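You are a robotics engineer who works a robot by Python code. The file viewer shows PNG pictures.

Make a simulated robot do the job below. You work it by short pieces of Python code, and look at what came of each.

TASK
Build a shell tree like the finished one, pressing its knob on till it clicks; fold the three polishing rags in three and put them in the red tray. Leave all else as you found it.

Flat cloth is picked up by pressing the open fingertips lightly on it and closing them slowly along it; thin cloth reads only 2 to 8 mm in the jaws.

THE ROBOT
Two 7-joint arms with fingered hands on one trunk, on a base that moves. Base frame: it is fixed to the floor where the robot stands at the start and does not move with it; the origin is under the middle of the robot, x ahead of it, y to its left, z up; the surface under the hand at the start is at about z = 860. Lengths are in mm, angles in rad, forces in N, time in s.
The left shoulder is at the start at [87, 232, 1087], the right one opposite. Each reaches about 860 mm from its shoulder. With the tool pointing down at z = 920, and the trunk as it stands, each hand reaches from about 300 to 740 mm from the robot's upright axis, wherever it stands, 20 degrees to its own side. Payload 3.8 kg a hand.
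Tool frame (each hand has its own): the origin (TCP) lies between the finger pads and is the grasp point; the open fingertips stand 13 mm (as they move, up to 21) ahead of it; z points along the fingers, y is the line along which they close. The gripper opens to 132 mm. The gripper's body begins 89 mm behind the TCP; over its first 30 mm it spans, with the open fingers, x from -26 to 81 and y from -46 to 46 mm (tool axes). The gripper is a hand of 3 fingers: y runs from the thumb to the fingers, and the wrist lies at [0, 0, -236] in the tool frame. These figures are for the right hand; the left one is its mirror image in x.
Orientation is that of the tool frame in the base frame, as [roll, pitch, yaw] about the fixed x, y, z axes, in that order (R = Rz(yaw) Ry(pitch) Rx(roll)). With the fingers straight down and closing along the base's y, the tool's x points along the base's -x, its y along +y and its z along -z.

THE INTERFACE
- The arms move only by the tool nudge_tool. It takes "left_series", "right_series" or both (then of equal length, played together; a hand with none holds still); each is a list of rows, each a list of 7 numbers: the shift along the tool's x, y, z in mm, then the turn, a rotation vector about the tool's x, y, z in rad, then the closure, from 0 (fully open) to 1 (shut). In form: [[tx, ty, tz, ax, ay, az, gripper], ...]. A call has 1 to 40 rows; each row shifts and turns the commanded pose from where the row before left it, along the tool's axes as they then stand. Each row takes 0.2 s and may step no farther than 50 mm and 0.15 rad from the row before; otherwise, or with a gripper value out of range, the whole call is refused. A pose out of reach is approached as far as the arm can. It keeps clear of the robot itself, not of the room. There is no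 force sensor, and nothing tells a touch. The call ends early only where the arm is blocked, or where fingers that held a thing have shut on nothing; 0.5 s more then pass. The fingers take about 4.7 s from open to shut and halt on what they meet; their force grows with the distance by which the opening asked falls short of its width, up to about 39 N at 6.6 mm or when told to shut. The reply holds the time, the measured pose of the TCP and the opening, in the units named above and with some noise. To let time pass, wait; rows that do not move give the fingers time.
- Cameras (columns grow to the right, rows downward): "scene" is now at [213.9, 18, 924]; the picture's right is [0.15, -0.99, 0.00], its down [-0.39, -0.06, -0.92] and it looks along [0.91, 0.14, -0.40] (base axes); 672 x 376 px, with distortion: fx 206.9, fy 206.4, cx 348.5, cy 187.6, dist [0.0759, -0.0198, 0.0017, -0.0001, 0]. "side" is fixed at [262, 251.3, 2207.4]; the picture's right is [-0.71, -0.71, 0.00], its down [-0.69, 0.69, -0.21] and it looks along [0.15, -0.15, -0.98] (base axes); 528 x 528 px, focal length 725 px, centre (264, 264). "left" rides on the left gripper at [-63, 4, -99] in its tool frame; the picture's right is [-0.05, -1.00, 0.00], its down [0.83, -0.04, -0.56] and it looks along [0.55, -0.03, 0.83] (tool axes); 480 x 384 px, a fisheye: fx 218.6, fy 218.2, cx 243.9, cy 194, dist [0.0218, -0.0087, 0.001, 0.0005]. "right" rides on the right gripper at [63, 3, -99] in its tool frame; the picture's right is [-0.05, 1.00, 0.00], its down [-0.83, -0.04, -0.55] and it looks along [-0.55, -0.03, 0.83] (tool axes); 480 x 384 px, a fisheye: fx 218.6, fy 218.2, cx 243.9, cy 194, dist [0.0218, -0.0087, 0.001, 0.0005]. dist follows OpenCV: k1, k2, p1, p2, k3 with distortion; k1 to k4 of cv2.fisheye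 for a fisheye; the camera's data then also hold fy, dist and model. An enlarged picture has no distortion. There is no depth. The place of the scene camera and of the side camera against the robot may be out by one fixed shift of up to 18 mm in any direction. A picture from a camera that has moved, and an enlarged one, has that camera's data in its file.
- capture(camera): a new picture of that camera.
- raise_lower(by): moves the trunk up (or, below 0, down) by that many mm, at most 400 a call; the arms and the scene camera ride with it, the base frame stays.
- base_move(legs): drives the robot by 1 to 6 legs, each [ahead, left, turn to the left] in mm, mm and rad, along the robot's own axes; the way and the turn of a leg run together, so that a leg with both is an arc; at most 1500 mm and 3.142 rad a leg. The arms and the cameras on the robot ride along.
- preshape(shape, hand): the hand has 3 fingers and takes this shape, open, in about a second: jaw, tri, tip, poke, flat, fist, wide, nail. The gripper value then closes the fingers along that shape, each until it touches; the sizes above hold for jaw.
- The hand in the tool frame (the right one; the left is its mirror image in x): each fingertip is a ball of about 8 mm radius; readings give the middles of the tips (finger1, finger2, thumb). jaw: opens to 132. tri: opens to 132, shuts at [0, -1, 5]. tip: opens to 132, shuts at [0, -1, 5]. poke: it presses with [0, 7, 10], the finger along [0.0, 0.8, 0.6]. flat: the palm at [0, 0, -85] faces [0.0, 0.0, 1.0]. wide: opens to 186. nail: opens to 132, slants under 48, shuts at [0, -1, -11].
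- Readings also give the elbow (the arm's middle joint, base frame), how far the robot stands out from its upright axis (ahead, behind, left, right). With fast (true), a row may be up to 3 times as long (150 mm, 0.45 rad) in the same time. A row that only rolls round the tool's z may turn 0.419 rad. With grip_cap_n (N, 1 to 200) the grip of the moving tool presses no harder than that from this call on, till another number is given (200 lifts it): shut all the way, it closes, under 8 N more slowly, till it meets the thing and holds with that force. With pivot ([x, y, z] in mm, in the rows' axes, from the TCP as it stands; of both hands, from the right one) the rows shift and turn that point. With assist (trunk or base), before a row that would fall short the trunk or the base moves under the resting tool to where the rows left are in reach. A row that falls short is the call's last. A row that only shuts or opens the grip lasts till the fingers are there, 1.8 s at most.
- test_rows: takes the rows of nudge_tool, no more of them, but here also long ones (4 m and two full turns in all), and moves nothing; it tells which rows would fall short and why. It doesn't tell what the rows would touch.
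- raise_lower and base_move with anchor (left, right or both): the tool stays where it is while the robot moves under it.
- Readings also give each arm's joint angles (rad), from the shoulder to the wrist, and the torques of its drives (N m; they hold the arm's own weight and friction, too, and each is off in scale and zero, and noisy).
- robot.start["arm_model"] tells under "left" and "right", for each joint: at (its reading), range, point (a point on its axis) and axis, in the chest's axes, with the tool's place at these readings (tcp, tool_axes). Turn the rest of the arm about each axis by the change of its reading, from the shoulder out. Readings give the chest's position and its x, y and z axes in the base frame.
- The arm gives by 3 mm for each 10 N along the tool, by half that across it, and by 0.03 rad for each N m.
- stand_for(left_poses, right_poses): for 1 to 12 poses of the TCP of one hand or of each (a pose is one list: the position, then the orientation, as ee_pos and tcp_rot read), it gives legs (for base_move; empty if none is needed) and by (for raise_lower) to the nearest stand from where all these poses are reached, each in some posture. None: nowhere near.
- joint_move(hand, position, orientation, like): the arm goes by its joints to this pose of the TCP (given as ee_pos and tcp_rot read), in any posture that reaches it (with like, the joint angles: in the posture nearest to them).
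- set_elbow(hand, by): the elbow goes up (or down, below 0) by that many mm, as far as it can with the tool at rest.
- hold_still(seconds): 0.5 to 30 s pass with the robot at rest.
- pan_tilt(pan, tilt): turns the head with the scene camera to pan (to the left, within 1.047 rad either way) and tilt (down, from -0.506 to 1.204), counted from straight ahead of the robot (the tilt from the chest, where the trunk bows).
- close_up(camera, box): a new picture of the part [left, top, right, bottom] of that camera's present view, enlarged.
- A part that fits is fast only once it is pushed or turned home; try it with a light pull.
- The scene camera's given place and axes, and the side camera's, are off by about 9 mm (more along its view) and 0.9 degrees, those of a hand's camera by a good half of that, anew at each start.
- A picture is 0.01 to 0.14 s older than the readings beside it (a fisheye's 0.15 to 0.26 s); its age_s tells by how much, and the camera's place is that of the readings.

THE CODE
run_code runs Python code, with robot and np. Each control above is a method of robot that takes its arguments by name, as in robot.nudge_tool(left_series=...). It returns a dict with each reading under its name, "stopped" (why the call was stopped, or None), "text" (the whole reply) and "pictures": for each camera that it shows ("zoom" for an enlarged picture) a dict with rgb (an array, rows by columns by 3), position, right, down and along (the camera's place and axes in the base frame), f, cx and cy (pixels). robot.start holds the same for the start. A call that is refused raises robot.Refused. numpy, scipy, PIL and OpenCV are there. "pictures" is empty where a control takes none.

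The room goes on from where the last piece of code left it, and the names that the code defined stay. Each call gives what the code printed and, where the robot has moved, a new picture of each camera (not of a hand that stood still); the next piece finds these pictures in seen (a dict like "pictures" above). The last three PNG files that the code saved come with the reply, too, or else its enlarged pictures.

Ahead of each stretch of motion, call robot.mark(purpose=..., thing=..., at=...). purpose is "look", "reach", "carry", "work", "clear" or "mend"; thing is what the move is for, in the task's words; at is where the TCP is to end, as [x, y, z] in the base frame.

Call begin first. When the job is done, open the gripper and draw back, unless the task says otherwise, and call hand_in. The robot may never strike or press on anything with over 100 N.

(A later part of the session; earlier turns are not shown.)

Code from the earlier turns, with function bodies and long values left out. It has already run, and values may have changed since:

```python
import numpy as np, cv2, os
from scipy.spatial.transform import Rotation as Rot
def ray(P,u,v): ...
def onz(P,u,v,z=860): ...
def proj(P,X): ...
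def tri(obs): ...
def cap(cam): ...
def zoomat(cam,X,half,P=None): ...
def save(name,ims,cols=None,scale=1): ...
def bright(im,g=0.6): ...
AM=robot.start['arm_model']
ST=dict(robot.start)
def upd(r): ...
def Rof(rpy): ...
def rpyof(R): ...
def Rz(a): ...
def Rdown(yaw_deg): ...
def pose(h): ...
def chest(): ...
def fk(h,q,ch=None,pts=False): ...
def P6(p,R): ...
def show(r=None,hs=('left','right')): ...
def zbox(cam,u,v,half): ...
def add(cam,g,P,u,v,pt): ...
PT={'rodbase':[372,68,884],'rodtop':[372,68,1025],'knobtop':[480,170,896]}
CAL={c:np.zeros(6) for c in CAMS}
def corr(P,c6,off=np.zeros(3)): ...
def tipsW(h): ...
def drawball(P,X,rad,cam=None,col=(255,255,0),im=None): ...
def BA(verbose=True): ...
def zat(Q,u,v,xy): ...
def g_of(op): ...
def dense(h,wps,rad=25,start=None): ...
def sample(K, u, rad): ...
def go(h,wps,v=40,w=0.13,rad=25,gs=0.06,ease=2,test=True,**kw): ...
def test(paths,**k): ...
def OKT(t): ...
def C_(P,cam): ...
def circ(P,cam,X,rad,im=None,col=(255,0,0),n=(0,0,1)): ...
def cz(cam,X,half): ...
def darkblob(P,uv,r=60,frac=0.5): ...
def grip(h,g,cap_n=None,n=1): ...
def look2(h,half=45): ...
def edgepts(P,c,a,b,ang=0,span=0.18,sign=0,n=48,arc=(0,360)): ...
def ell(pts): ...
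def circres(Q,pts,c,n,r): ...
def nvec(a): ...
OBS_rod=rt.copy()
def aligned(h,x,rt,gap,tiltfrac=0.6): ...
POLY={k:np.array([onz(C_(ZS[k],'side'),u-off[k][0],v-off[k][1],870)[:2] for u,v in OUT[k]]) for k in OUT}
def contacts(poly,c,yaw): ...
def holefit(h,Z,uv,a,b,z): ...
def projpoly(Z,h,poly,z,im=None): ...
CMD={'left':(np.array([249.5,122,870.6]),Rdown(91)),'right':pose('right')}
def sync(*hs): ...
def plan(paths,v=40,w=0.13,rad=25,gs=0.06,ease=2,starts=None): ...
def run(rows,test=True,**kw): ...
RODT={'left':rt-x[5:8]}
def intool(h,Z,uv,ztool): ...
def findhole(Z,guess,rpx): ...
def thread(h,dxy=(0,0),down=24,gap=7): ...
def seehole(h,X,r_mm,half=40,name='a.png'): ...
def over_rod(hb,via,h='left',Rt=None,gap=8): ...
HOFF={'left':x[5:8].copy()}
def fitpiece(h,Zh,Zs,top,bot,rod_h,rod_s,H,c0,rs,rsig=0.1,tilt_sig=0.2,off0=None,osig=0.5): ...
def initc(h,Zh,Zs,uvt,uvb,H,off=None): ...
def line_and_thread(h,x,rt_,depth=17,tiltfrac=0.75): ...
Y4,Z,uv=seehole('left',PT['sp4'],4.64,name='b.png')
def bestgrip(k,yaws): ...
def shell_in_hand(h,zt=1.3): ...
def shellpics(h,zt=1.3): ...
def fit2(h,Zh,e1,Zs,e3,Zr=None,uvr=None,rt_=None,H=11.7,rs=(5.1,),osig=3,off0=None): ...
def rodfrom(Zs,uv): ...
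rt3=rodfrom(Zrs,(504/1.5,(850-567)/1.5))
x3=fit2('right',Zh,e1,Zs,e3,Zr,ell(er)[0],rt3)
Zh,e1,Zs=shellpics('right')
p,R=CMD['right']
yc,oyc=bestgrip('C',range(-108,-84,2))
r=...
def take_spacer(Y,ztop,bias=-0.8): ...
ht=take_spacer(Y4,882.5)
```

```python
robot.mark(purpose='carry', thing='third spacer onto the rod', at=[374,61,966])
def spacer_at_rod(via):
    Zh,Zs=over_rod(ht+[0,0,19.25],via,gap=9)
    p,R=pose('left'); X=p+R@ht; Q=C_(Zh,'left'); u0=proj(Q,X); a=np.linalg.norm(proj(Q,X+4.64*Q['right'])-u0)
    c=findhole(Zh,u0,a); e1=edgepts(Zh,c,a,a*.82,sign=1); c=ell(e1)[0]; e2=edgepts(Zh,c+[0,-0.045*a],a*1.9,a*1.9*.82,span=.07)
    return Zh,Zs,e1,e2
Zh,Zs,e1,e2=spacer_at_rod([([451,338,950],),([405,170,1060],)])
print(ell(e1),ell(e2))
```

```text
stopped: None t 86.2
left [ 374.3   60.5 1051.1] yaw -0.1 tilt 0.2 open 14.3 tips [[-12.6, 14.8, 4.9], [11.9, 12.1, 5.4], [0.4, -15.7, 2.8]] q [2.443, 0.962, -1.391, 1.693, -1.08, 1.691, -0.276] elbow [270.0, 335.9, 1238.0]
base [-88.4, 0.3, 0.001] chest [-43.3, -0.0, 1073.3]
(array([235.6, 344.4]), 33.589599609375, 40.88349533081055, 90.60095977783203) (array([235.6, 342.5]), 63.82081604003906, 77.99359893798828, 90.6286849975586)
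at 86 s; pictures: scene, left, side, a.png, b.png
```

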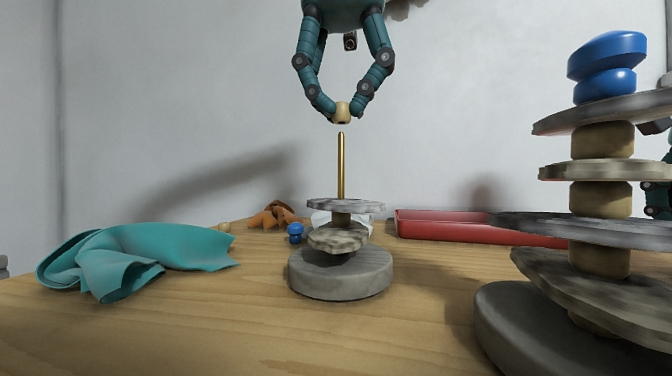

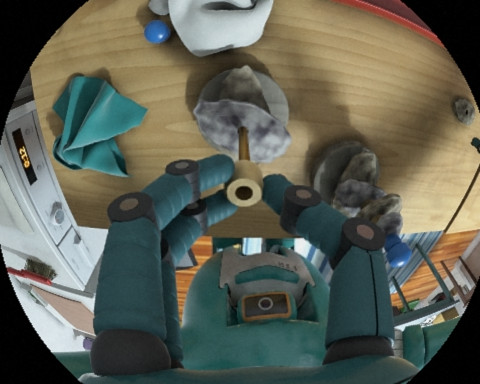

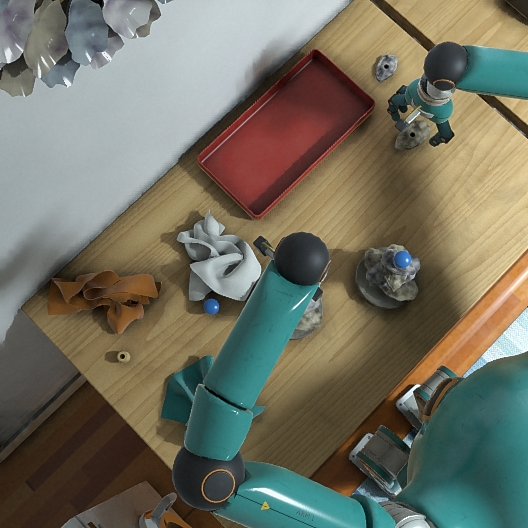

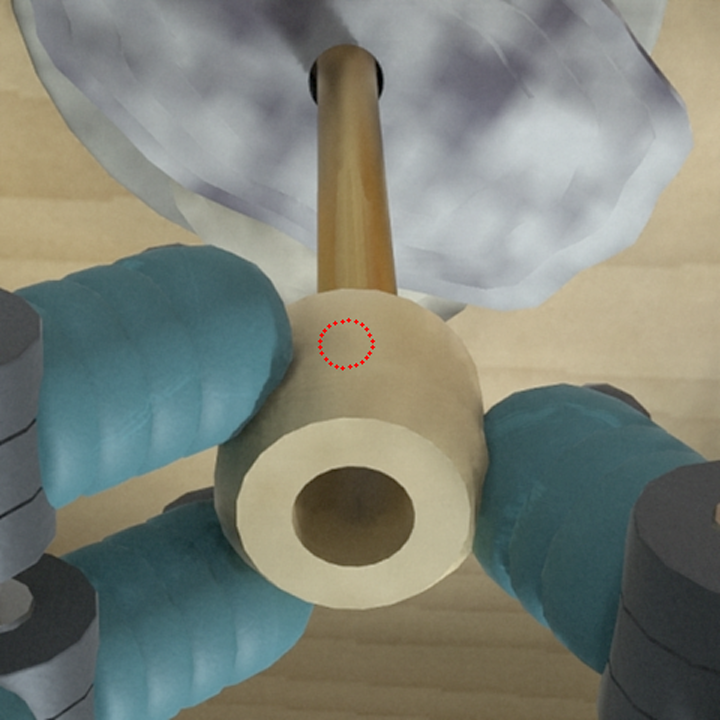

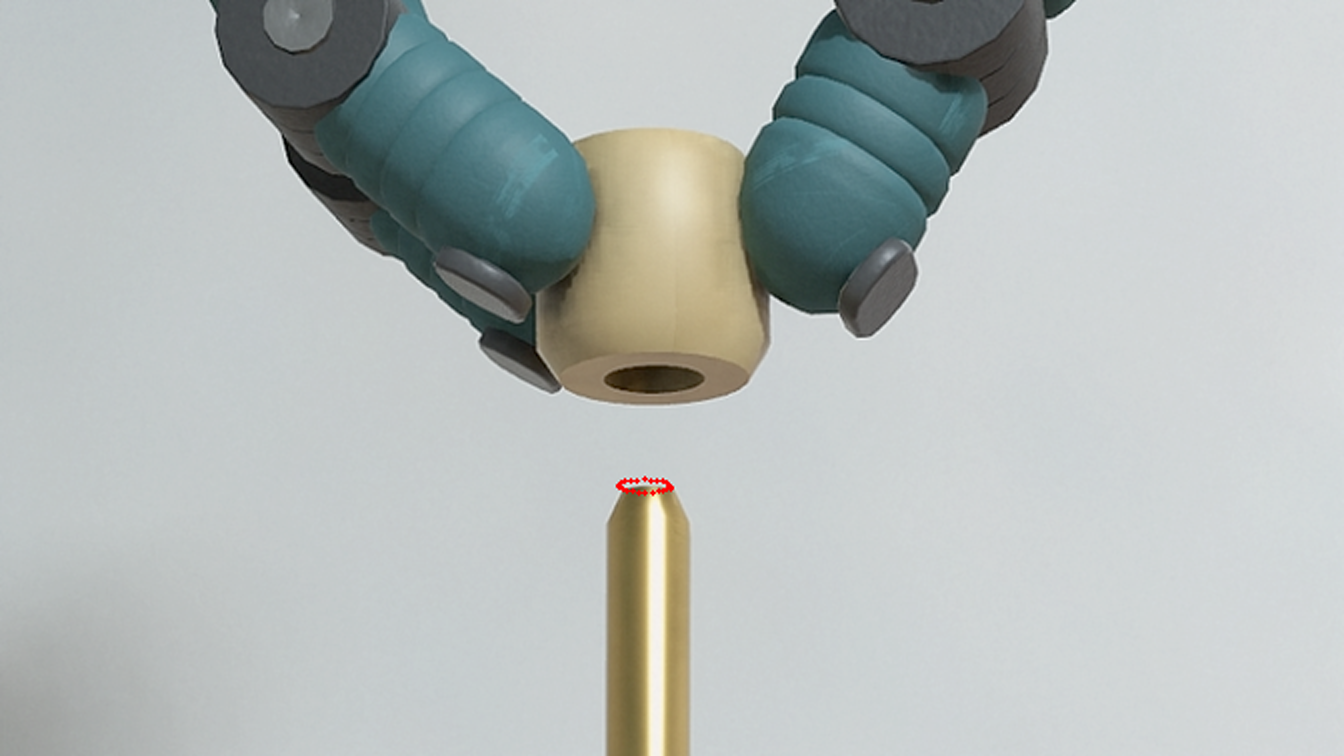

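```python
e3=edgepts(Zs,np.array([654,379.5])/2,25,7,sign=1); e4=edgepts(Zs,np.array([654,378])/2,47.5,13.3,span=0.15)
c0=initc('left',Zh,Zs,ell(e2)[0],ell(e3)[0],19.25)
x2,rt2=fitpiece('left',Zh,Zs,[(e1,0),(e2,1)],[(e3,0)],None,(648.5/2,488/2),19.25,c0,[4.64,8.82])
assert np.abs((rt2-x2[:3])[:2]).max()<2.5 and np.abs(x2[3:5]).max()<0.07
line_and_thread('left',x2,rt2,22)
```

```text
triangulated [ 374.2   65.3 1034. ] [0.2, 0.2]
bottom centre [373.72, 65.03, 1033.8] axis tilt deg (x,y) [-0.9  1. ] hand off [-2.7  3.8 -2.8] H 19.2 radii [4.63, 8.8] cost 3.3
rod top [373.38, 65.46, 1023.81] rod - piece [-0.34, 0.43, -9.99]
stopped: None t 88.2
left [ 374.3   60.3 1018.8] yaw -0.1 tilt 1.4 open 13.6 tips [[-12.4, 15.6, 3.3], [11.9, 12.1, 5.4], [0.3, -15.6, 4.2]] q [2.389, 0.955, -1.408, 1.73, -1.114, 1.649, -0.262] elbow [277.0, 336.9, 1224.0]
base [-88.4, 0.3, 0.001] chest [-43.5, 0.1, 1073.3]
at 88 s; pictures: scene, left, side, a.png
```

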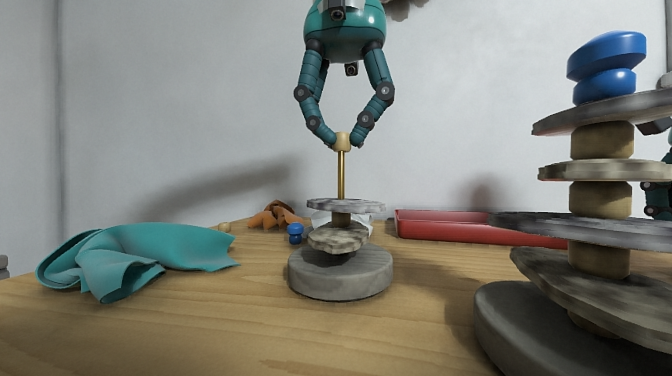

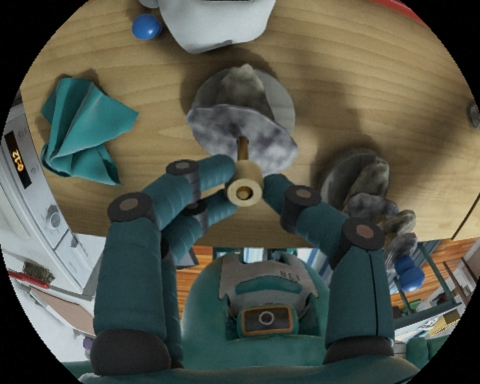

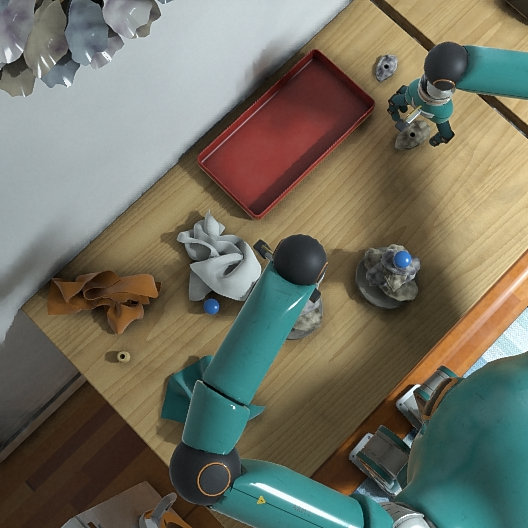

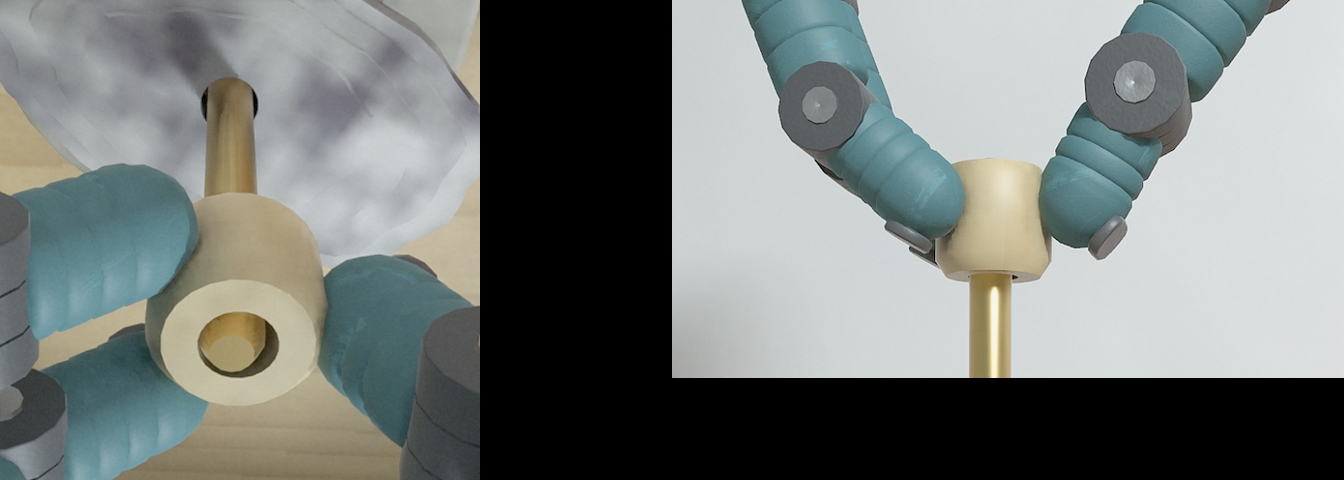

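```python
p,R=CMD['left']
r=go('left',[([p[0],p[1]+0.7,967.5],)],v=16)
robot.mark(purpose='clear', thing='third spacer on the rod', at=[p[0],p[1],967])
r=grip('left',g_of(48))
robot.mark(purpose='reach', thing='fourth spacer (left hand) and third shell (right hand)', at=[532,342,878])
r=go('left',[([p[0]+4,p[1],995],),([438,64,1003],Rdown(0)),([522,300,975],),([532,342,922],Rdown(0),g_of(48))],rad=40); show(r,['left'])
Y3,Z,uv=seehole('left',PT['sp3'],4.64,name='b.png'); add('left','l5',Z,*uv,'sp3')
YC,Z,uv=seehole('right',PT['C'],5.01,name='c.png'); add('right','r3',Z,*uv,'C')
Rc=Rdown(yc); t=np.array([YC[0],YC[1],0])+Rc[:,1]*oyc; t[2]=872
assert np.linalg.norm(t[:2]-PT['C'][:2])<7
r=go('right',[(t+[0,0,22],Rc,g_of(66)),(t+[0,0,6],),(t,)],v=[16,12,4]); show(r,['right'])
```

```text
stopped: None t 94.5
left [532.6 341.2 922. ] yaw -0.3 tilt 0.3 open 48.3 tips [[-12.1, 30.9, 5.3], [12.6, 32.1, 5.5], [0.5, -33.0, 4.2]] q [2.079, 1.237, -1.51, 1.203, -1.335, 1.58, -1.161] elbow [249.0, 434.1, 1150.1]
base [-88.4, 0.3, 0.001] chest [-42.9, 0.0, 1072.1]
hole seen at [531.7 343.8 882.1] radius 4.71  height by size 884.1
hole seen at [ 450.9 -342.8  874.3] radius 5.16  height by size 878.1
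   right measured - commanded [ 0.4 -0.2  2.6] ang 0.009
stopped: None t 96.4
right [ 451.4 -343.   874.6] yaw -88.1 tilt 0.5 open 65.6 tips [[11.4, 40.0, 5.0], [-12.3, 40.8, 4.9], [-0.4, -41.6, 3.4]] q [2.093, 1.475, -1.663, 1.669, 1.813, -1.375, 0.569] elbow [191.0, -486.0, 1159.0]
base [-88.4, 0.3, 0.001] chest [-43.4, 0.1, 1072.2]
at 96 s; pictures: scene, right, left, side, b.png, c.png
```

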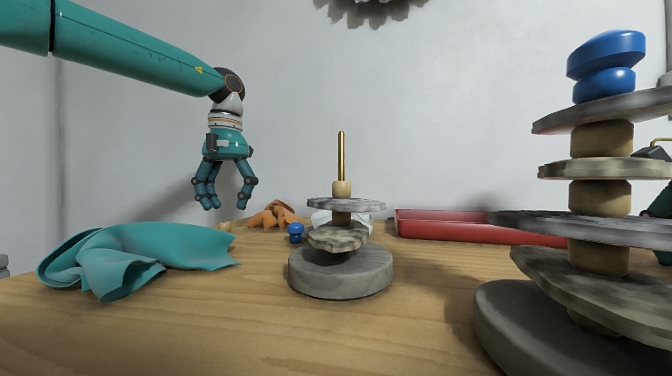

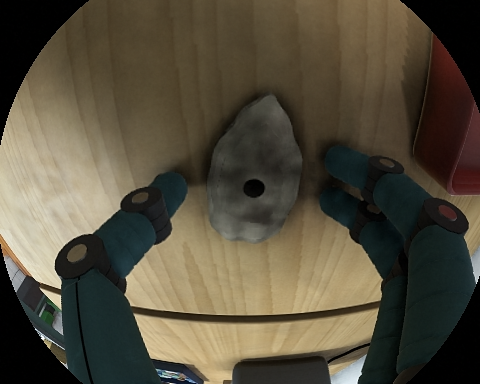

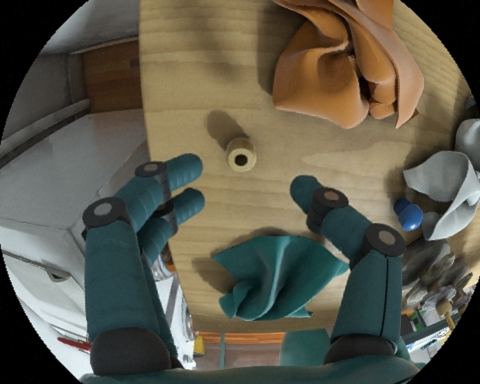

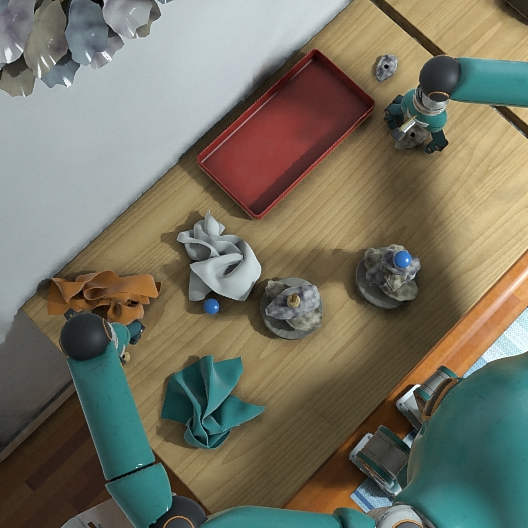

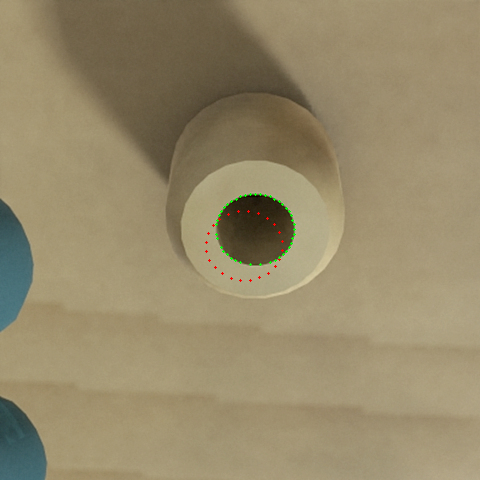

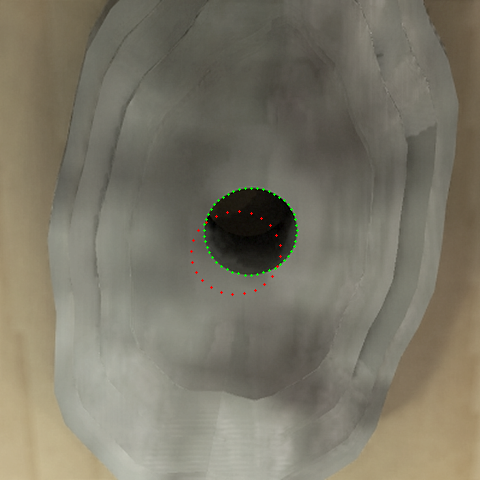

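```python
r=grip('right',1.0,7.5); show(r,['right'])
assert 33<ST['right_opening']<46
robot.mark(purpose='carry', thing='third shell onto the rod', at=[373,70,982])
p,R=CMD['right']
r=go('right',[(p+[0,0,22],)],v=8)
ht,ratio=shell_in_hand('right'); show(r,['right'])
assert 33<ST['right_opening']<46 and ratio>0.93
r=go('right',[([450,-320,960],Rdown(-84)),([425,-120,1054],Rdown(-50)),([402,5,1054],Rdown(-36))],v=34,w=0.12,rad=35); show(r,['right'])
Zr=cz('right',RODT['right'],30); Zh,e1,Zs=shellpics('right'); Zrs=cz('scene',OBS_rod,56)
save('a.png',[circ(Zr,'right',RODT['right'],2.4)],scale=2); save('b.png',[bright(Zs),circ(Zrs,'scene',OBS_rod,2.4)],1,scale=1.5)
```

```text
right measured - commanded [0.9 0.1 2.9] ang 0.009
stopped: None t 98.4
right [ 451.9 -342.7  874.9] yaw -88.1 tilt 0.5 open 39.1 tips [[12.4, 32.0, 5.2], [-12.3, 30.1, 5.3], [-0.2, -25.5, 4.6]] q [2.093, 1.473, -1.662, 1.665, 1.813, -1.379, 0.567] elbow [192.0, -485.9, 1158.9]
base [-88.4, 0.3, 0.001] chest [-43.3, 0.2, 1072.1]
hole top in tool [-0.9  3.5  1.3] (array([290.1, 252.6]), 62.45915985107422, 74.13249969482422, 81.49774169921875) expected a 72.90211748789496
stopped: None t 99.8
right [ 450.9 -343.1  893.8] yaw -88.0 tilt 0.1 open 38.8 tips [[12.4, 32.0, 5.2], [-12.3, 30.1, 5.3], [-0.2, -25.5, 4.6]] q [2.149, 1.477, -1.682, 1.655, 1.843, -1.417, 0.557] elbow [190.1, -483.8, 1167.9]
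base [-88.4, 0.3, 0.001] chest [-43.0, -0.1, 1072.4]
stopped: None t 103.4
right [ 402.7    5.2 1053.6] yaw -36.3 tilt 0.1 open 38.8 tips [[12.5, 30.1, 5.5], [-12.3, 30.1, 5.3], [0.7, -26.2, 3.5]] q [2.487, 0.735, -1.438, 1.426, 2.053, -1.686, 0.309] elbow [284.2, -265.0, 1242.0]
base [-88.4, 0.3, 0.001] chest [-42.8, -0.1, 1071.7]
at 103 s; pictures: scene, right, side, c.png, a.png, b.png
```

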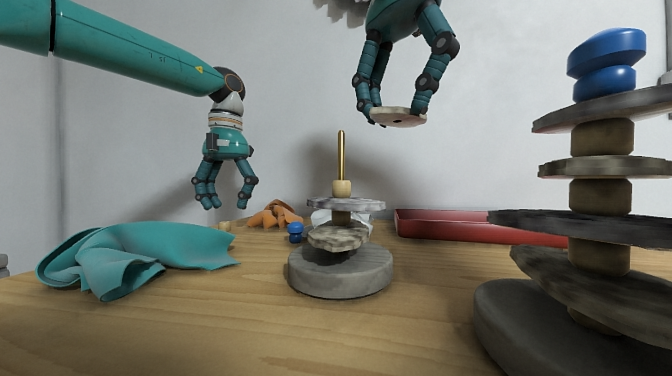

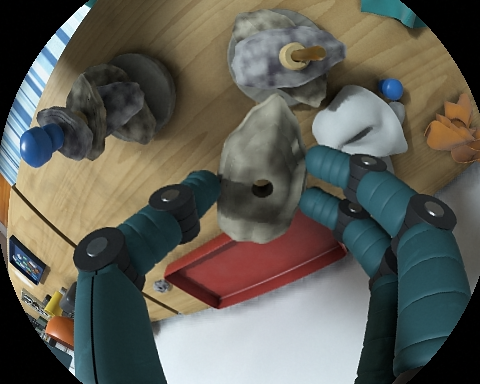

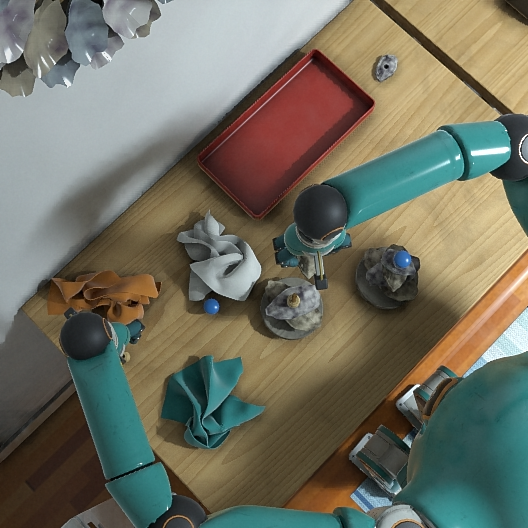

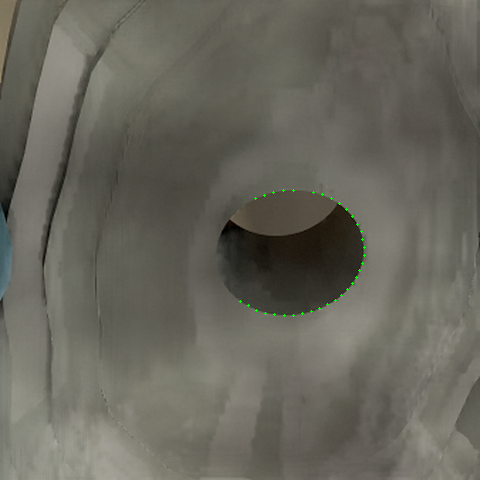

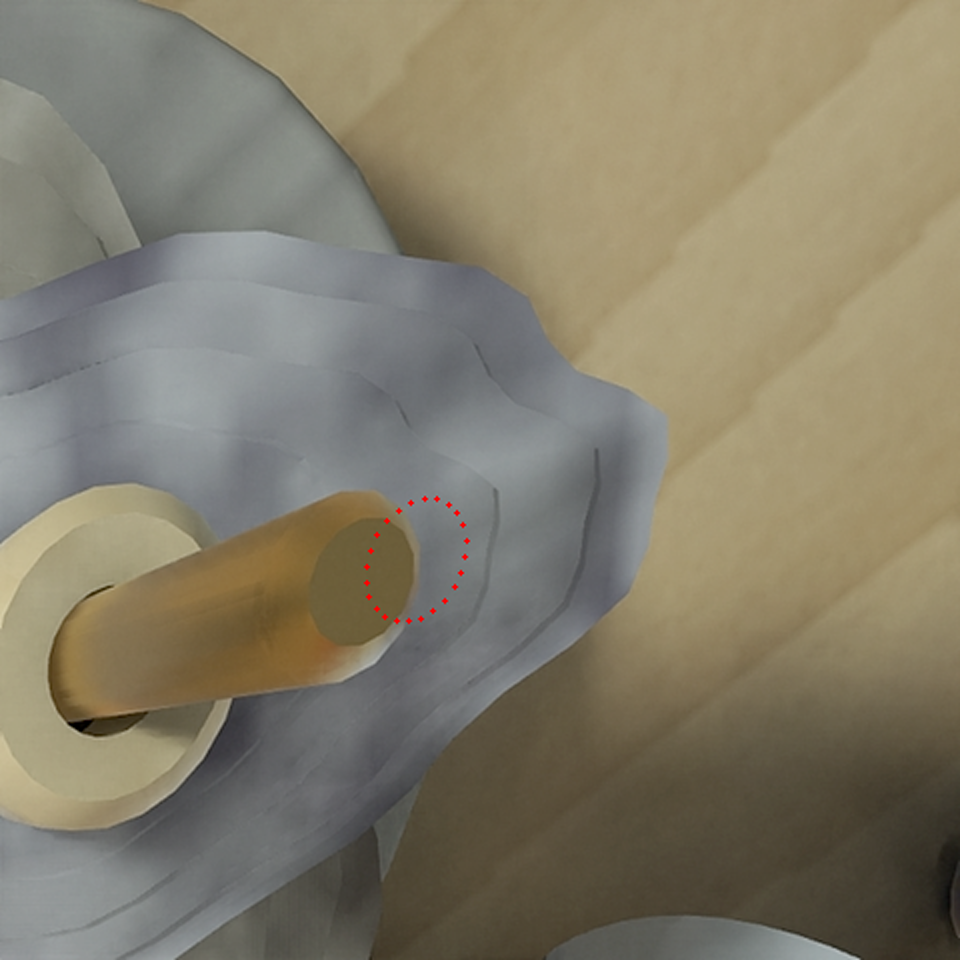

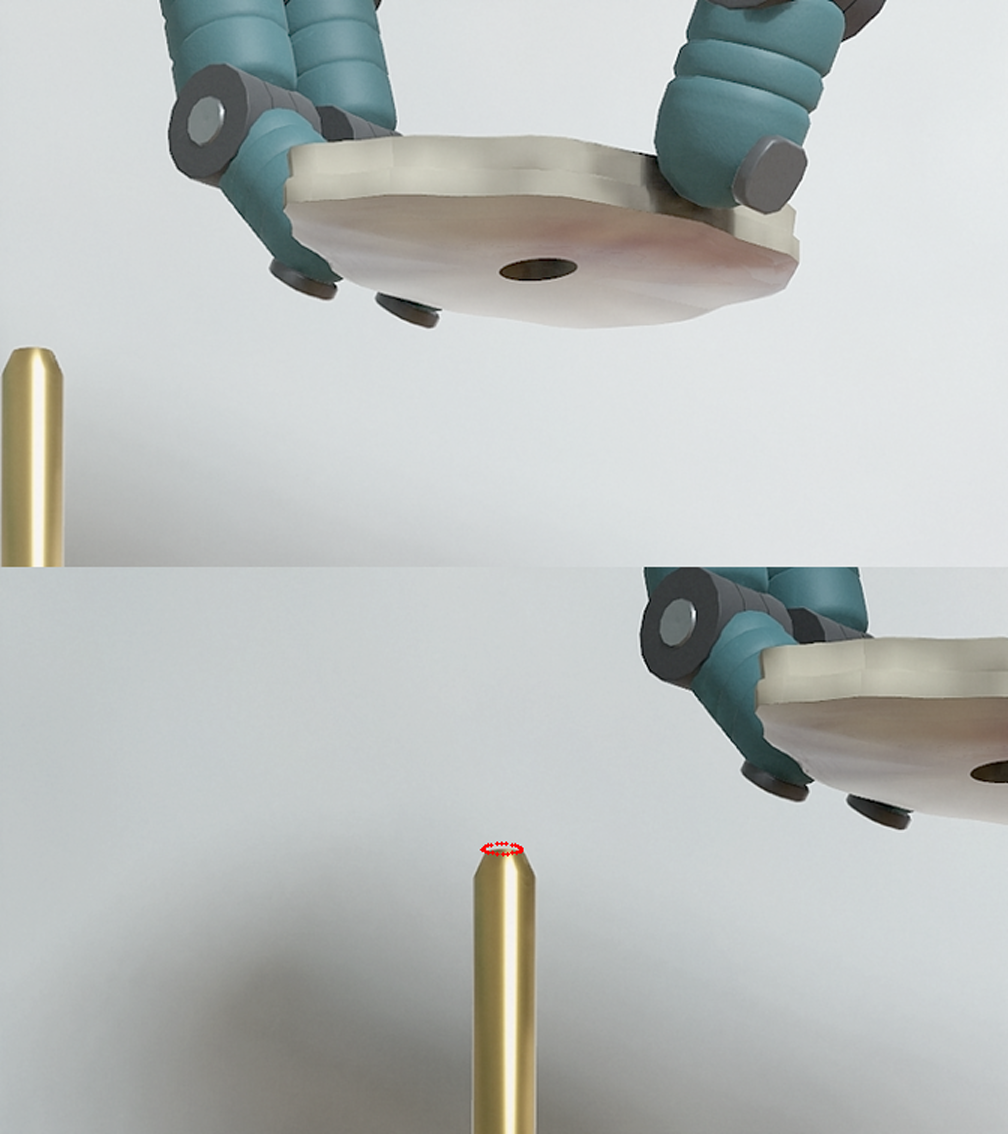

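```python
er=edgepts(Zr,np.array([362,581])/2,24.5,32.5,ang=18,span=.15); print(ell(er),ell(e1))
rt3=rodfrom(Zrs,(505/1.5,(851-567)/1.5)); print(rt3)
e3=edgepts(Zs,np.array([538,269])/1.5,26,7.3,ang=-3,sign=1); print(ell(e3))
x3=fit2('right',Zh,e1,Zs,e3,Zr,ell(er)[0],rt3,off0=HOFF['right'],osig=2,rs=(5.05,))
assert np.abs(x3[3:5]).max()<0.08
p,R=aligned('right',x3,rt3,7,0.5)
r=go('right',[(p+[4,-9,6],R),(p,)],v=[25,8]); show(r,['right'])
Zh,e1,Zs=shellpics('right')
save('a.png',[circ(Zs,'scene',rt3,2.4)],scale=2); print(CMD['right'][0])
```

```text
(array([180.8, 291. ]), 24.64158821105957, 33.549415588378906, 24.151500701904297) (array([220.3, 253.1]), 61.92644119262695, 73.65901184082031, 81.34477996826172)
[ 373.4   65.5 1023.7]
(array([358.9, 179.8]), 7.406951904296875, 26.022790908813477, 85.71427917480469)
triangulated [ 403.5    3.7 1039. ] [0.2, 0.2]
bottom centre [403.63, 3.56, 1039.08] axis tilt deg (x,y) [0.4 0.6] hand off [-0.5 -3.3 -4. ] H 11.72 radii [5.05] cost 1.4
rod - piece [-30.23, 61.9, -15.34]
STOP: stopped in row 4 (right hand): the held thing left the tool; the commanded pose is now the measured one tands out: [700.0, 280.0, 510.0, 310.0]
chest position: [-43.2, 0.4, 1072.0]
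chest axes: [[0.8914, -0.0019, -0.4533], [0.0019, 1.0, -0.0004], [0.4533, -0.0005, 0.8914]]
head pan, tilt: [0.19, 0.0]
stopped in row 4 (right hand): the held thing left the tool; the commanded pose is now the measured one
stopped: stopped in row 4 (right hand): the held thing left the tool; the commanded pose is now the measured one t 104.3
right [ 380.6   50.7 1051. ] yaw -36.3 tilt 0.2 open 22.1 tips [[13.0, 20.9, 4.8], [-12.2, 21.6, 5.5], [-0.2, -17.9, 4.5]] q [2.519, 0.628, -1.44, 1.398, 2.072, -1.66, 0.389] elbow [283.9, -229.1, 1247.0]
base [-88.4, 0.4, 0.001] chest [-43.2, 0.4, 1072.0]
[ 380.6   50.7 1051. ]
at 104 s; pictures: scene, right, side, a.png
```

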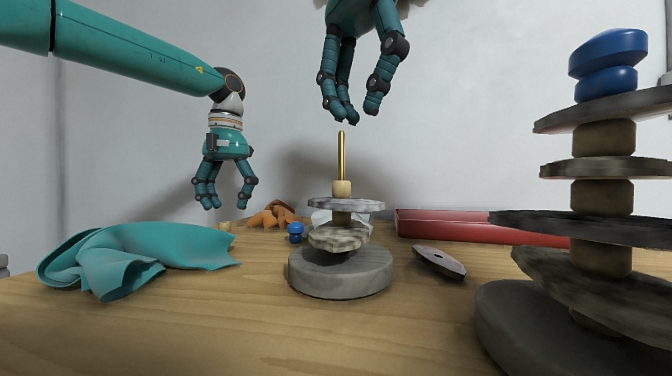

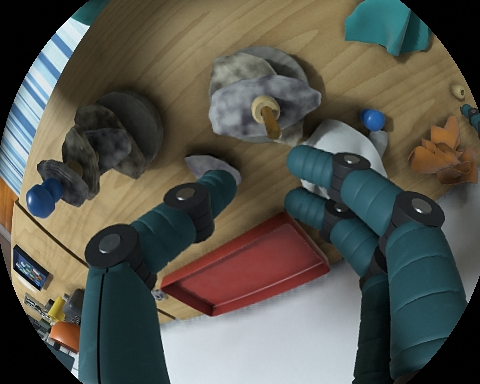

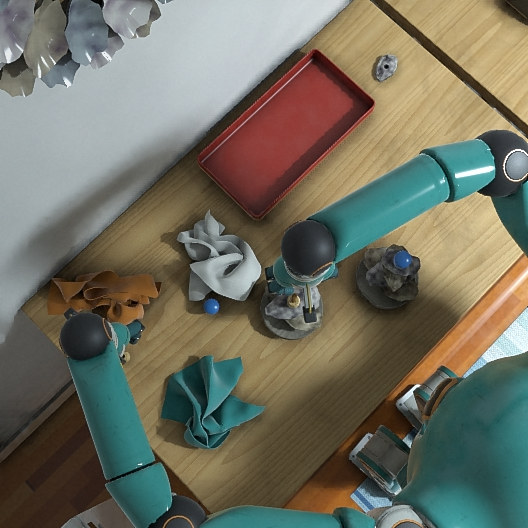

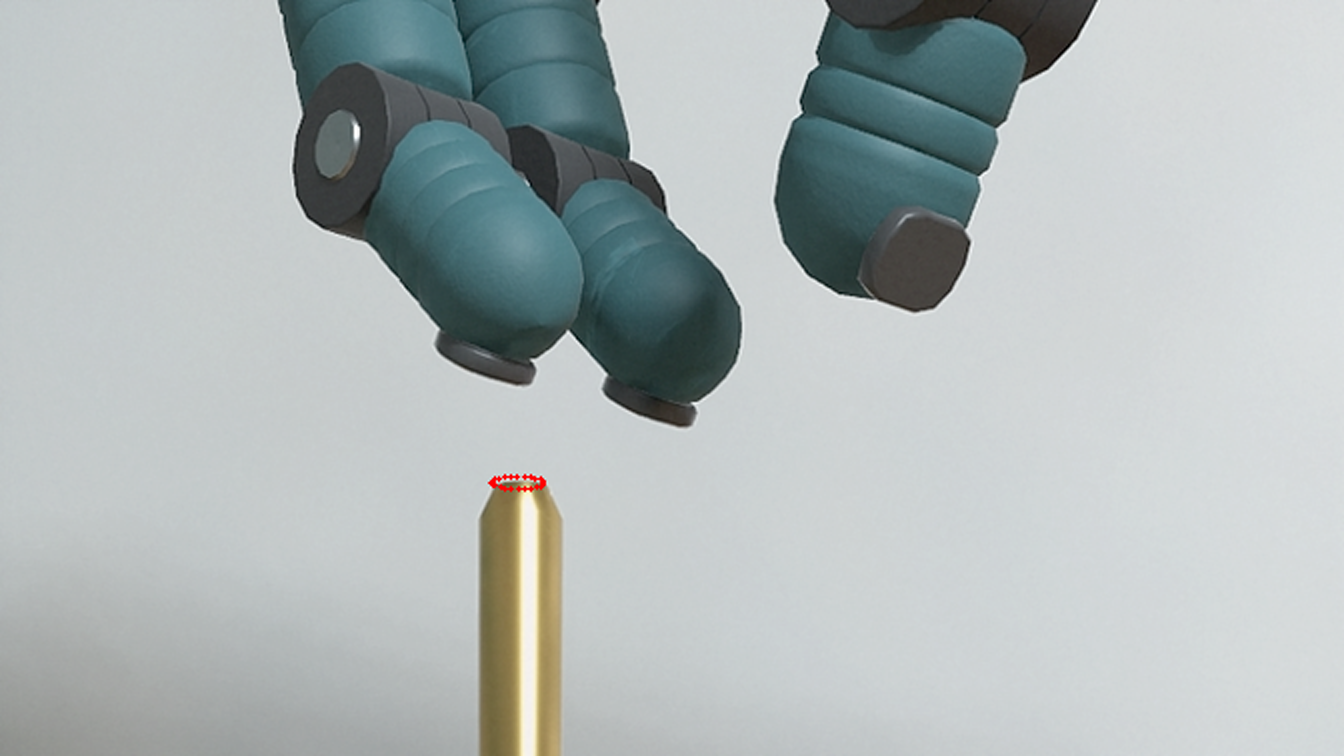

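```python
robot.mark(purpose='mend', thing='third shell, which slipped and fell', at=[380.6,50.7,1051])
r=upd(robot.hold_still(seconds=1.0)); show(r)
cap('scene'); cap('right'); cap('side')
Za=zbox('scene',440,260,90); Zb=zbox('right',215,165,60); Zc=zbox('side',320,270,70)
save('a.png',[bright(Za),bright(Zb),bright(Zc)])
```

```text
stopped: None t 105.5
left [532.9 340.6 922.4] yaw -0.3 tilt 0.3 open 48.3 tips [[-12.1, 30.9, 5.3], [12.6, 32.1, 5.5], [0.5, -33.0, 4.2]] q [2.079, 1.236, -1.51, 1.201, -1.335, 1.58, -1.159] elbow [249.9, 433.0, 1150.0]
right [ 380.9   49.9 1050.9] yaw -36.3 tilt 0.1 open 0.0 tips [[12.3, 6.2, 5.9], [-11.8, 8.5, 5.4], [0.2, -4.9, 4.5]] q [2.517, 0.63, -1.438, 1.398, 2.073, -1.66, 0.387] elbow [284.0, -230.1, 1246.8]
base [-88.4, 0.3, 0.001] chest [-42.9, -0.1, 1072.0]
at 105 s; pictures: scene, right, side
```

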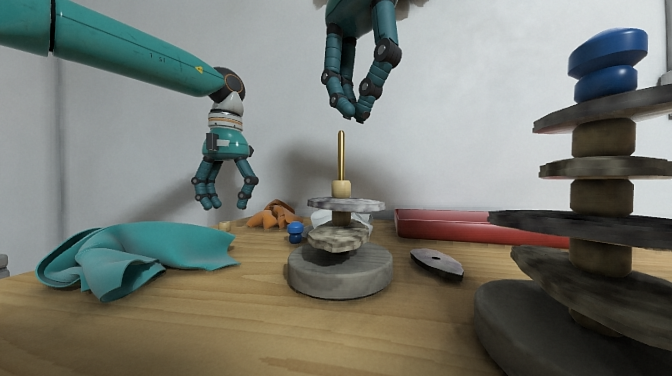

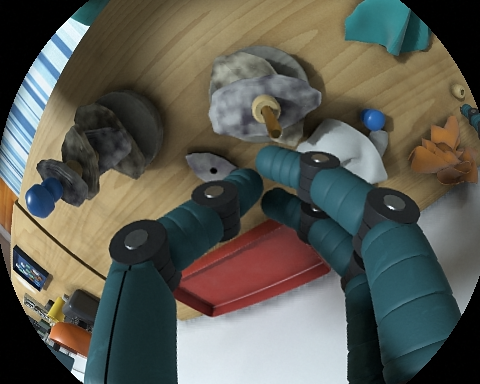

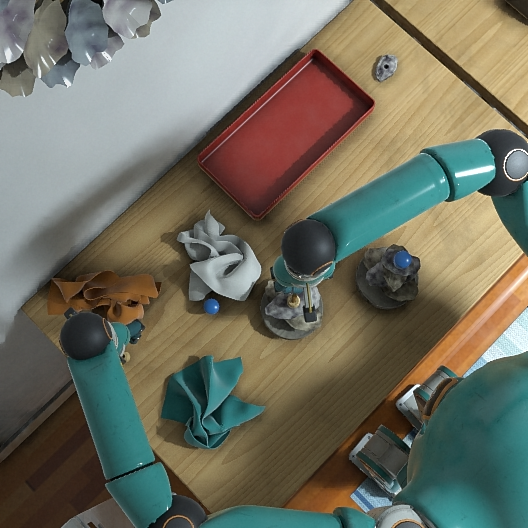

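View /workdir/runs/start0/a.png

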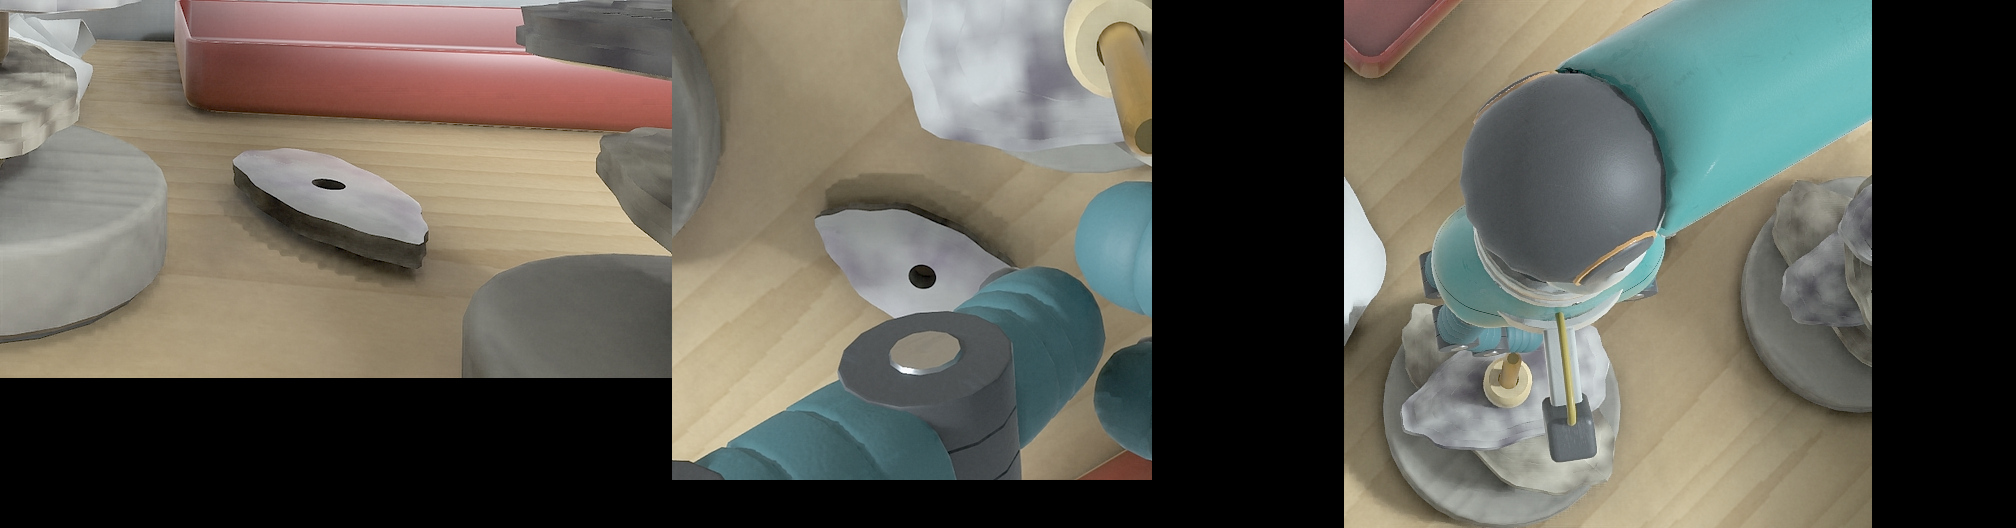

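```python
Qs=C_(Za,'scene'); Qr=corr(Zb,CAL['right'],x3[5:8])
print('hole',tri([(Qs,328.5,184.5),(Qr,922.5-672,276.5)]))
print('tip',tri([(Qs,417,242),(Qr,816-672,218)]))
o=[(233,160),(245,151),(290,148),(330,156),(375,178),(412,198),(422,210),(428,232),(417,243),(380,236),(345,224),(300,205),(268,192),(240,175)]
zt=874.5
poly=np.array([onz(Qs,u,v,zt)[:2] for u,v in o]); print(poly)
# the shell's own outline, mirrored, fitted to where it lies now
hC=tri([(Qs,328.5,184.5),(Qr,922.5-672,276.5)])[0]
tipC=onz(Qr,816-672,218,hC[2]); print(hC,tipC)
loc=POLY['C']-PT['C'][:2]; a0=np.arctan2(*loc[9][::-1]); print(np.degrees(a0),np.linalg.norm(loc[9]))
loc=loc@Rz(-a0)[:2,:2].T; loc[:,1]*=-1; print(loc)
a1=np.arctan2(*(tipC-hC)[[1,0]]); print('tip direction now',np.degrees(a1),np.linalg.norm(tipC-hC))
POLY['C2']=loc@Rz(a1)[:2,:2].T+hC[:2]; PT['C2']=hC
for y in range(int(np.degrees(a1))+180-20,int(np.degrees(a1))+180+21,4):
    print(y,np.array(contacts(POLY['C2'],hC[:2],y)).round(1).tolist(),y-180,np.array(contacts(POLY['C2'],hC[:2],y-180)).round(1).tolist())
```

```text
hole (array([413.3, -42.4, 874.6]), [1.0, 1.0])
tip (array([373. , -56. , 874.4]), [1.2, 1.2])
[[433.3 -15.9]
 [444.5 -21.2]
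 [451.4 -38. ]
 [444.6 -50.5]
 [423.9 -60.1]
 [407.4 -66.3]
 [397.8 -66.2]
 [381.3 -62.5]
 [373.2 -57.1]
 [376.  -48.6]
 [382.6 -41.2]
 [394.8 -31.3]
 [404.  -23.4]
 [418.1 -16.5]]
[413.3 -42.4 874.6] [373.  -54.6 874.6]
83.19420496111609 42.25701993634559
[[-29.9  18.3]
 [-38.9   7.7]
 [-37.5  -1.9]
 [-39.4  -9.6]
 [-31.1 -17.7]
 [-13.  -21.2]
 [  3.3 -20.2]
 [ 16.9 -18.7]
 [ 29.9 -11.5]
 [ 42.3   0. ]
 [ 35.8   8.5]
 [ 24.4  15. ]
 [  7.8  21.8]
 [ -7.9  22.7]
 [-21.   20.4]]
tip direction now -163.14524722218007 42.04975339872522
-3 [[25.7, -23.5], [33.5, -8.9], [-31.2, -0.2]] -183 [[28.0, -15.4], [30.6, 2.9], [-30.8, 23.6]]
1 [[25.8, -22.2], [32.4, -5.0], [-31.0, 11.4]] -179 [[28.3, -11.8], [30.0, 7.7], [-30.0, 18.3]]
5 [[26.0, -17.2], [31.4, -0.6], [-30.6, 8.9]] -175 [[28.8, -8.1], [29.5, 9.5], [-29.4, 15.3]]
9 [[26.3, -14.6], [30.6, 4.3], [-30.3, 3.3]] -171 [[29.4, -7.5], [29.1, 14.5], [-28.9, 11.6]]
13 [[26.7, -9.4], [30.0, 3.0], [-30.2, 0.3]] -167 [[29.8, -13.9], [28.9, 19.5], [-28.6, 7.5]]
17 [[27.3, -6.7], [29.1, -1.9], [-30.3, -2.7]] -163 [[30.2, -10.9], [28.8, 24.1], [-28.4, 3.2]]
21 [[28.0, -1.8], [28.2, -0.5], [-30.5, -8.4]] -159 [[30.7, -5.6], [28.8, 18.9], [-28.3, -1.2]]
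25 [[28.8, 2.7], [27.4, 4.1], [-30.9, -11.0]] -155 [[31.4, -2.9], [28.4, 11.0], [-28.4, -2.7]]
29 [[29.8, 4.3], [26.8, 9.1], [-31.4, -16.0]] -151 [[32.2, 1.8], [28.1, 14.6], [-28.6, -4.7]]
33 [[30.6, -6.8], [26.3, 14.2], [-31.9, -9.3]] -147 [[33.3, 6.1], [27.8, 18.1], [-28.8, -9.0]]
37 [[31.0, -7.8], [26.0, 16.4], [-32.3, -11.4]] -143 [[34.4, 6.5], [27.8, 24.2], [-29.3, -12.9]]
at 105 s; pictures: none, as the robot has not moved
```

```python
def ik(h,q,p,R,iters=30,ch=None):
    q=np.array(q,float); rg=np.array(AM[h]['range'])
    for _ in range(iters):
        p0,R0,P,AX=fk(h,q,ch,pts=True)
        e=np.r_[(p-p0)/300,Rot.from_matrix(R@R0.T).as_rotvec()]
        if np.linalg.norm(e)<1e-4: break
        J=np.array([np.r_[np.cross(a,p0-c)/300,a] for a,c in zip(AX,P)]).T
        mid=rg.mean(1); hw=(rg[:,1]-rg[:,0])/2; s=(q-mid)/hw
        W=np.diag(np.clip(1-np.abs(s)**6,0.02,1))
        dq=W@J.T@np.linalg.solve(J@W@J.T+1e-4*np.eye(6),e)
        q=np.clip(q+dq*min(1,0.3/np.abs(dq).max()),rg[:,0],rg[:,1])
    return q,np.linalg.norm(e)
def simik(h,wps,q=None,start=None):
    q=ST[h+'_joint angles'] if q is None else q
    K=dense(h,wps,start=start or CMD[h])
    for i in range(len(K)-1):
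        worst=0
        for t in np.linspace(0,1,12)[1:]:
            p,R,_=sample(K,i+t*0.99999,0); q,e=ik(h,q,p,R); worst=max(worst,e)
        print('  ',np.round(q,2).tolist(),'err %.3f'%worst,'elbow',fk(h,q,pts=True)[2][3])
    return q
def Rlevel(d_deg,roll_deg):
    # tool z level along azimuth d; roll 0: fingers below, thumb above
    d=np.radians(d_deg); z=np.array([np.cos(d),np.sin(d),0]); y=np.array([0,0,-1.]); x=np.cross(y,z)
    return np.array([x,y,z]).T@Rz(np.radians(roll_deg))
def longtest(paths):
    a={}
    for h,wps in paths.items():
        K=dense(h,wps,start=CMD[h]); a[h+'_series']=[[float(v) for v in A[1].T@(B[0]-A[0])]+[float(v) for v in Rot.from_matrix(A[1].T@B[1]).as_rotvec()]+[float(B[2])] for A,B in zip(K,K[1:])]
    print(robot.test_rows(**a)['text'])
for sgn in (1,-1):
    W=[([510,300,1000],),([470,200,1060],Rot.from_matrix([Rdown(0),Rlevel(-70,sgn*90)]).mean().as_matrix()),([450,160,1060],Rlevel(-70,sgn*90)),([455,150,1060],Rlevel(-70,sgn*179.9)),([470,105,1060],),([440,140,1070],Rlevel(-68,sgn*90)),([380,120,1060],Rlevel(-60,0)),([357,94,1045],Rlevel(-58,0)),([357,94,1000],)]
    print(sgn); simik('left',W); longtest({'left':W})
```

```text
1
   [2.23, 1.24, -1.48, 1.28, -1.29, 1.72, -1.03] err 0.000 elbow [ 243.5  425.8 1184.9]
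   [2.04, 1.69, -1.23, 1.97, -1.15, 0.9, -1.31] err 0.000 elbow [ 130.4  518.4 1169.7]
   [0.92, 1.49, -0.37, 1.93, -0.17, 0.57, -3.0] err 0.000 elbow [ 115.6  539.2 1039.1]
   [0.93, 0.43, 0.4, 1.95, -1.51, 1.43, -3.0] err 0.780 elbow [168.6 341.9 809.8]
   [0.9, 0.56, 0.19, 1.94, -1.51, 1.16, -3.0] err 0.780 elbow [165.1 374.4 823. ]
   [0.97, 0.48, 0.42, 2.04, -1.53, 1.37, -2.05] err 0.618 elbow [181.5 352.8 824. ]
   [0.82, 0.39, 0.43, 2.39, -1.74, 1.33, -0.26] err 0.000 elbow [136.1 338.2 788.9]
   [0.74, 0.36, 0.33, 2.51, -1.86, 1.27, -0.2] err 0.004 elbow [109.7 332.1 774.5]
   [0.59, 0.29, 0.29, 2.48, -1.84, 1.21, -0.39] err 0.001 elbow [ 61.1 321.7 755.9]
left hand would fall short: row 4, 5, 6 (row 4: joint 7 at its end (1 is at the shoulder); short by 5.0 mm and 0.698 rad; another posture of the arm reaches the last pose; with assist the robot looks for a place from which the rows are in reach)
left fingertips at the last pose, as now bent (base frame): [[369.0, 96.0, 967.0], [349.0, 82.0, 967.0], [359.0, 90.0, 1032.0]]
-1
   [2.23, 1.24, -1.48, 1.28, -1.29, 1.72, -1.03] err 0.000 elbow [ 243.5  425.8 1184.9]
   [2.06, 1.34, -1.33, 1.23, -0.53, 1.56, -0.34] err 0.000 elbow [ 226.8  456.6 1155.9]
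   [1.54, 1.71, -1.19, 1.96, 0.44, 0.61, -0.4] err 0.000 elbow [ 119.5  533.8 1124. ]
   [1.77, 1.69, -1.45, 1.96, 0.53, 0.61, 1.08] err 0.000 elbow [ 130.   527.2 1136.2]
   [1.79, 1.57, -1.42, 1.95, 0.57, 0.49, 1.05] err 0.000 elbow [ 163.8  512.1 1126.5]
   [1.43, 1.71, -1.03, 2.06, 0.46, 0.48, -0.4] err 0.000 elbow [ 115.5  536.  1119.8]
   [0.62, 1.65, -0.15, 2.38, 0.69, 0.09, -2.25] err 0.000 elbow [  70.7  554.1 1076.6]
   [0.62, 1.47, -0.14, 2.51, 0.63, -0.15, -2.29] err 0.000 elbow [  78.1  549.5 1017.7]
   [0.56, 1.38, -0.23, 2.48, 0.52, -0.11, -2.36] err 0.000 elbow [ 69.5 545.1 983.7]
every row is in reach
left fingertips at the last pose, as now bent (base frame): [[369.0, 96.0, 967.0], [349.0, 82.0, 967.0], [359.0, 90.0, 1032.0]]
at 105 s; pictures: scene, side
```

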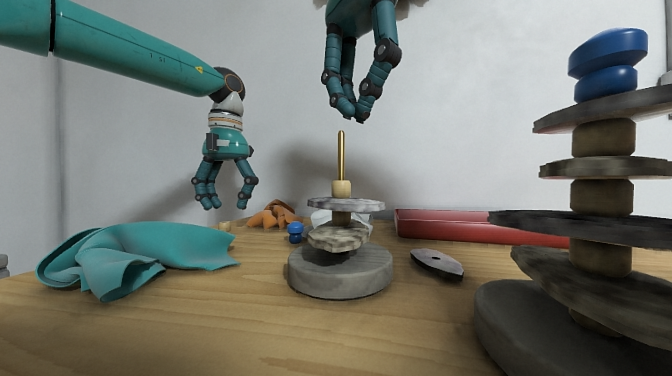

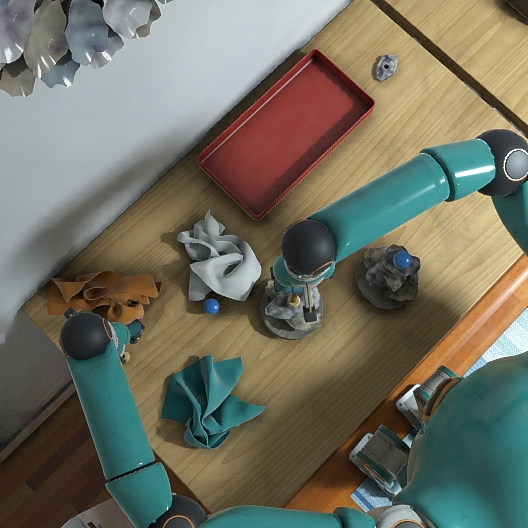

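```python
robot.mark(purpose='mend', thing='pick up the fallen third shell', at=[414,-40,873])
sync('right')
r=go('right',[([402,0,1056],Rdown(-10),g_of(25)),([414,-40,1020],Rdown(20),g_of(52)),([414,-40,925],Rdown(20),g_of(62))],gs=0.05,rad=25); show(r,['right'])
YC,Z,uv=seehole('right',PT['C2'],5.05,name='c.png')
Z=cz('right',PT['C2'],90)
im=projpoly(Z,'right',POLY['C2']+(YC-PT['C2'])[:2],874.5,circ(Z,'right',YC,5))
for X in tipsW('right'): im=drawball(Z,X,8,'right',im=im)
save('a.png',[im],scale=2)
```

```text
stopped: None t 108.6
right [413.4 -40.2 925.2] yaw 20.0 tilt 0.0 open 60.9 tips [[12.2, 37.6, 5.6], [-11.8, 38.8, 5.2], [-0.1, -38.9, 3.6]] q [2.178, 0.843, -1.389, 1.67, 1.806, -1.557, -0.62] elbow [306.1, -319.0, 1159.2]
base [-88.4, 0.3, 0.001] chest [-43.0, 0.0, 1072.2]
hole seen at [416.  -43.  874.6] radius 5.16  height by size 877.5
at 109 s; pictures: scene, right, side, c.png, a.png
```

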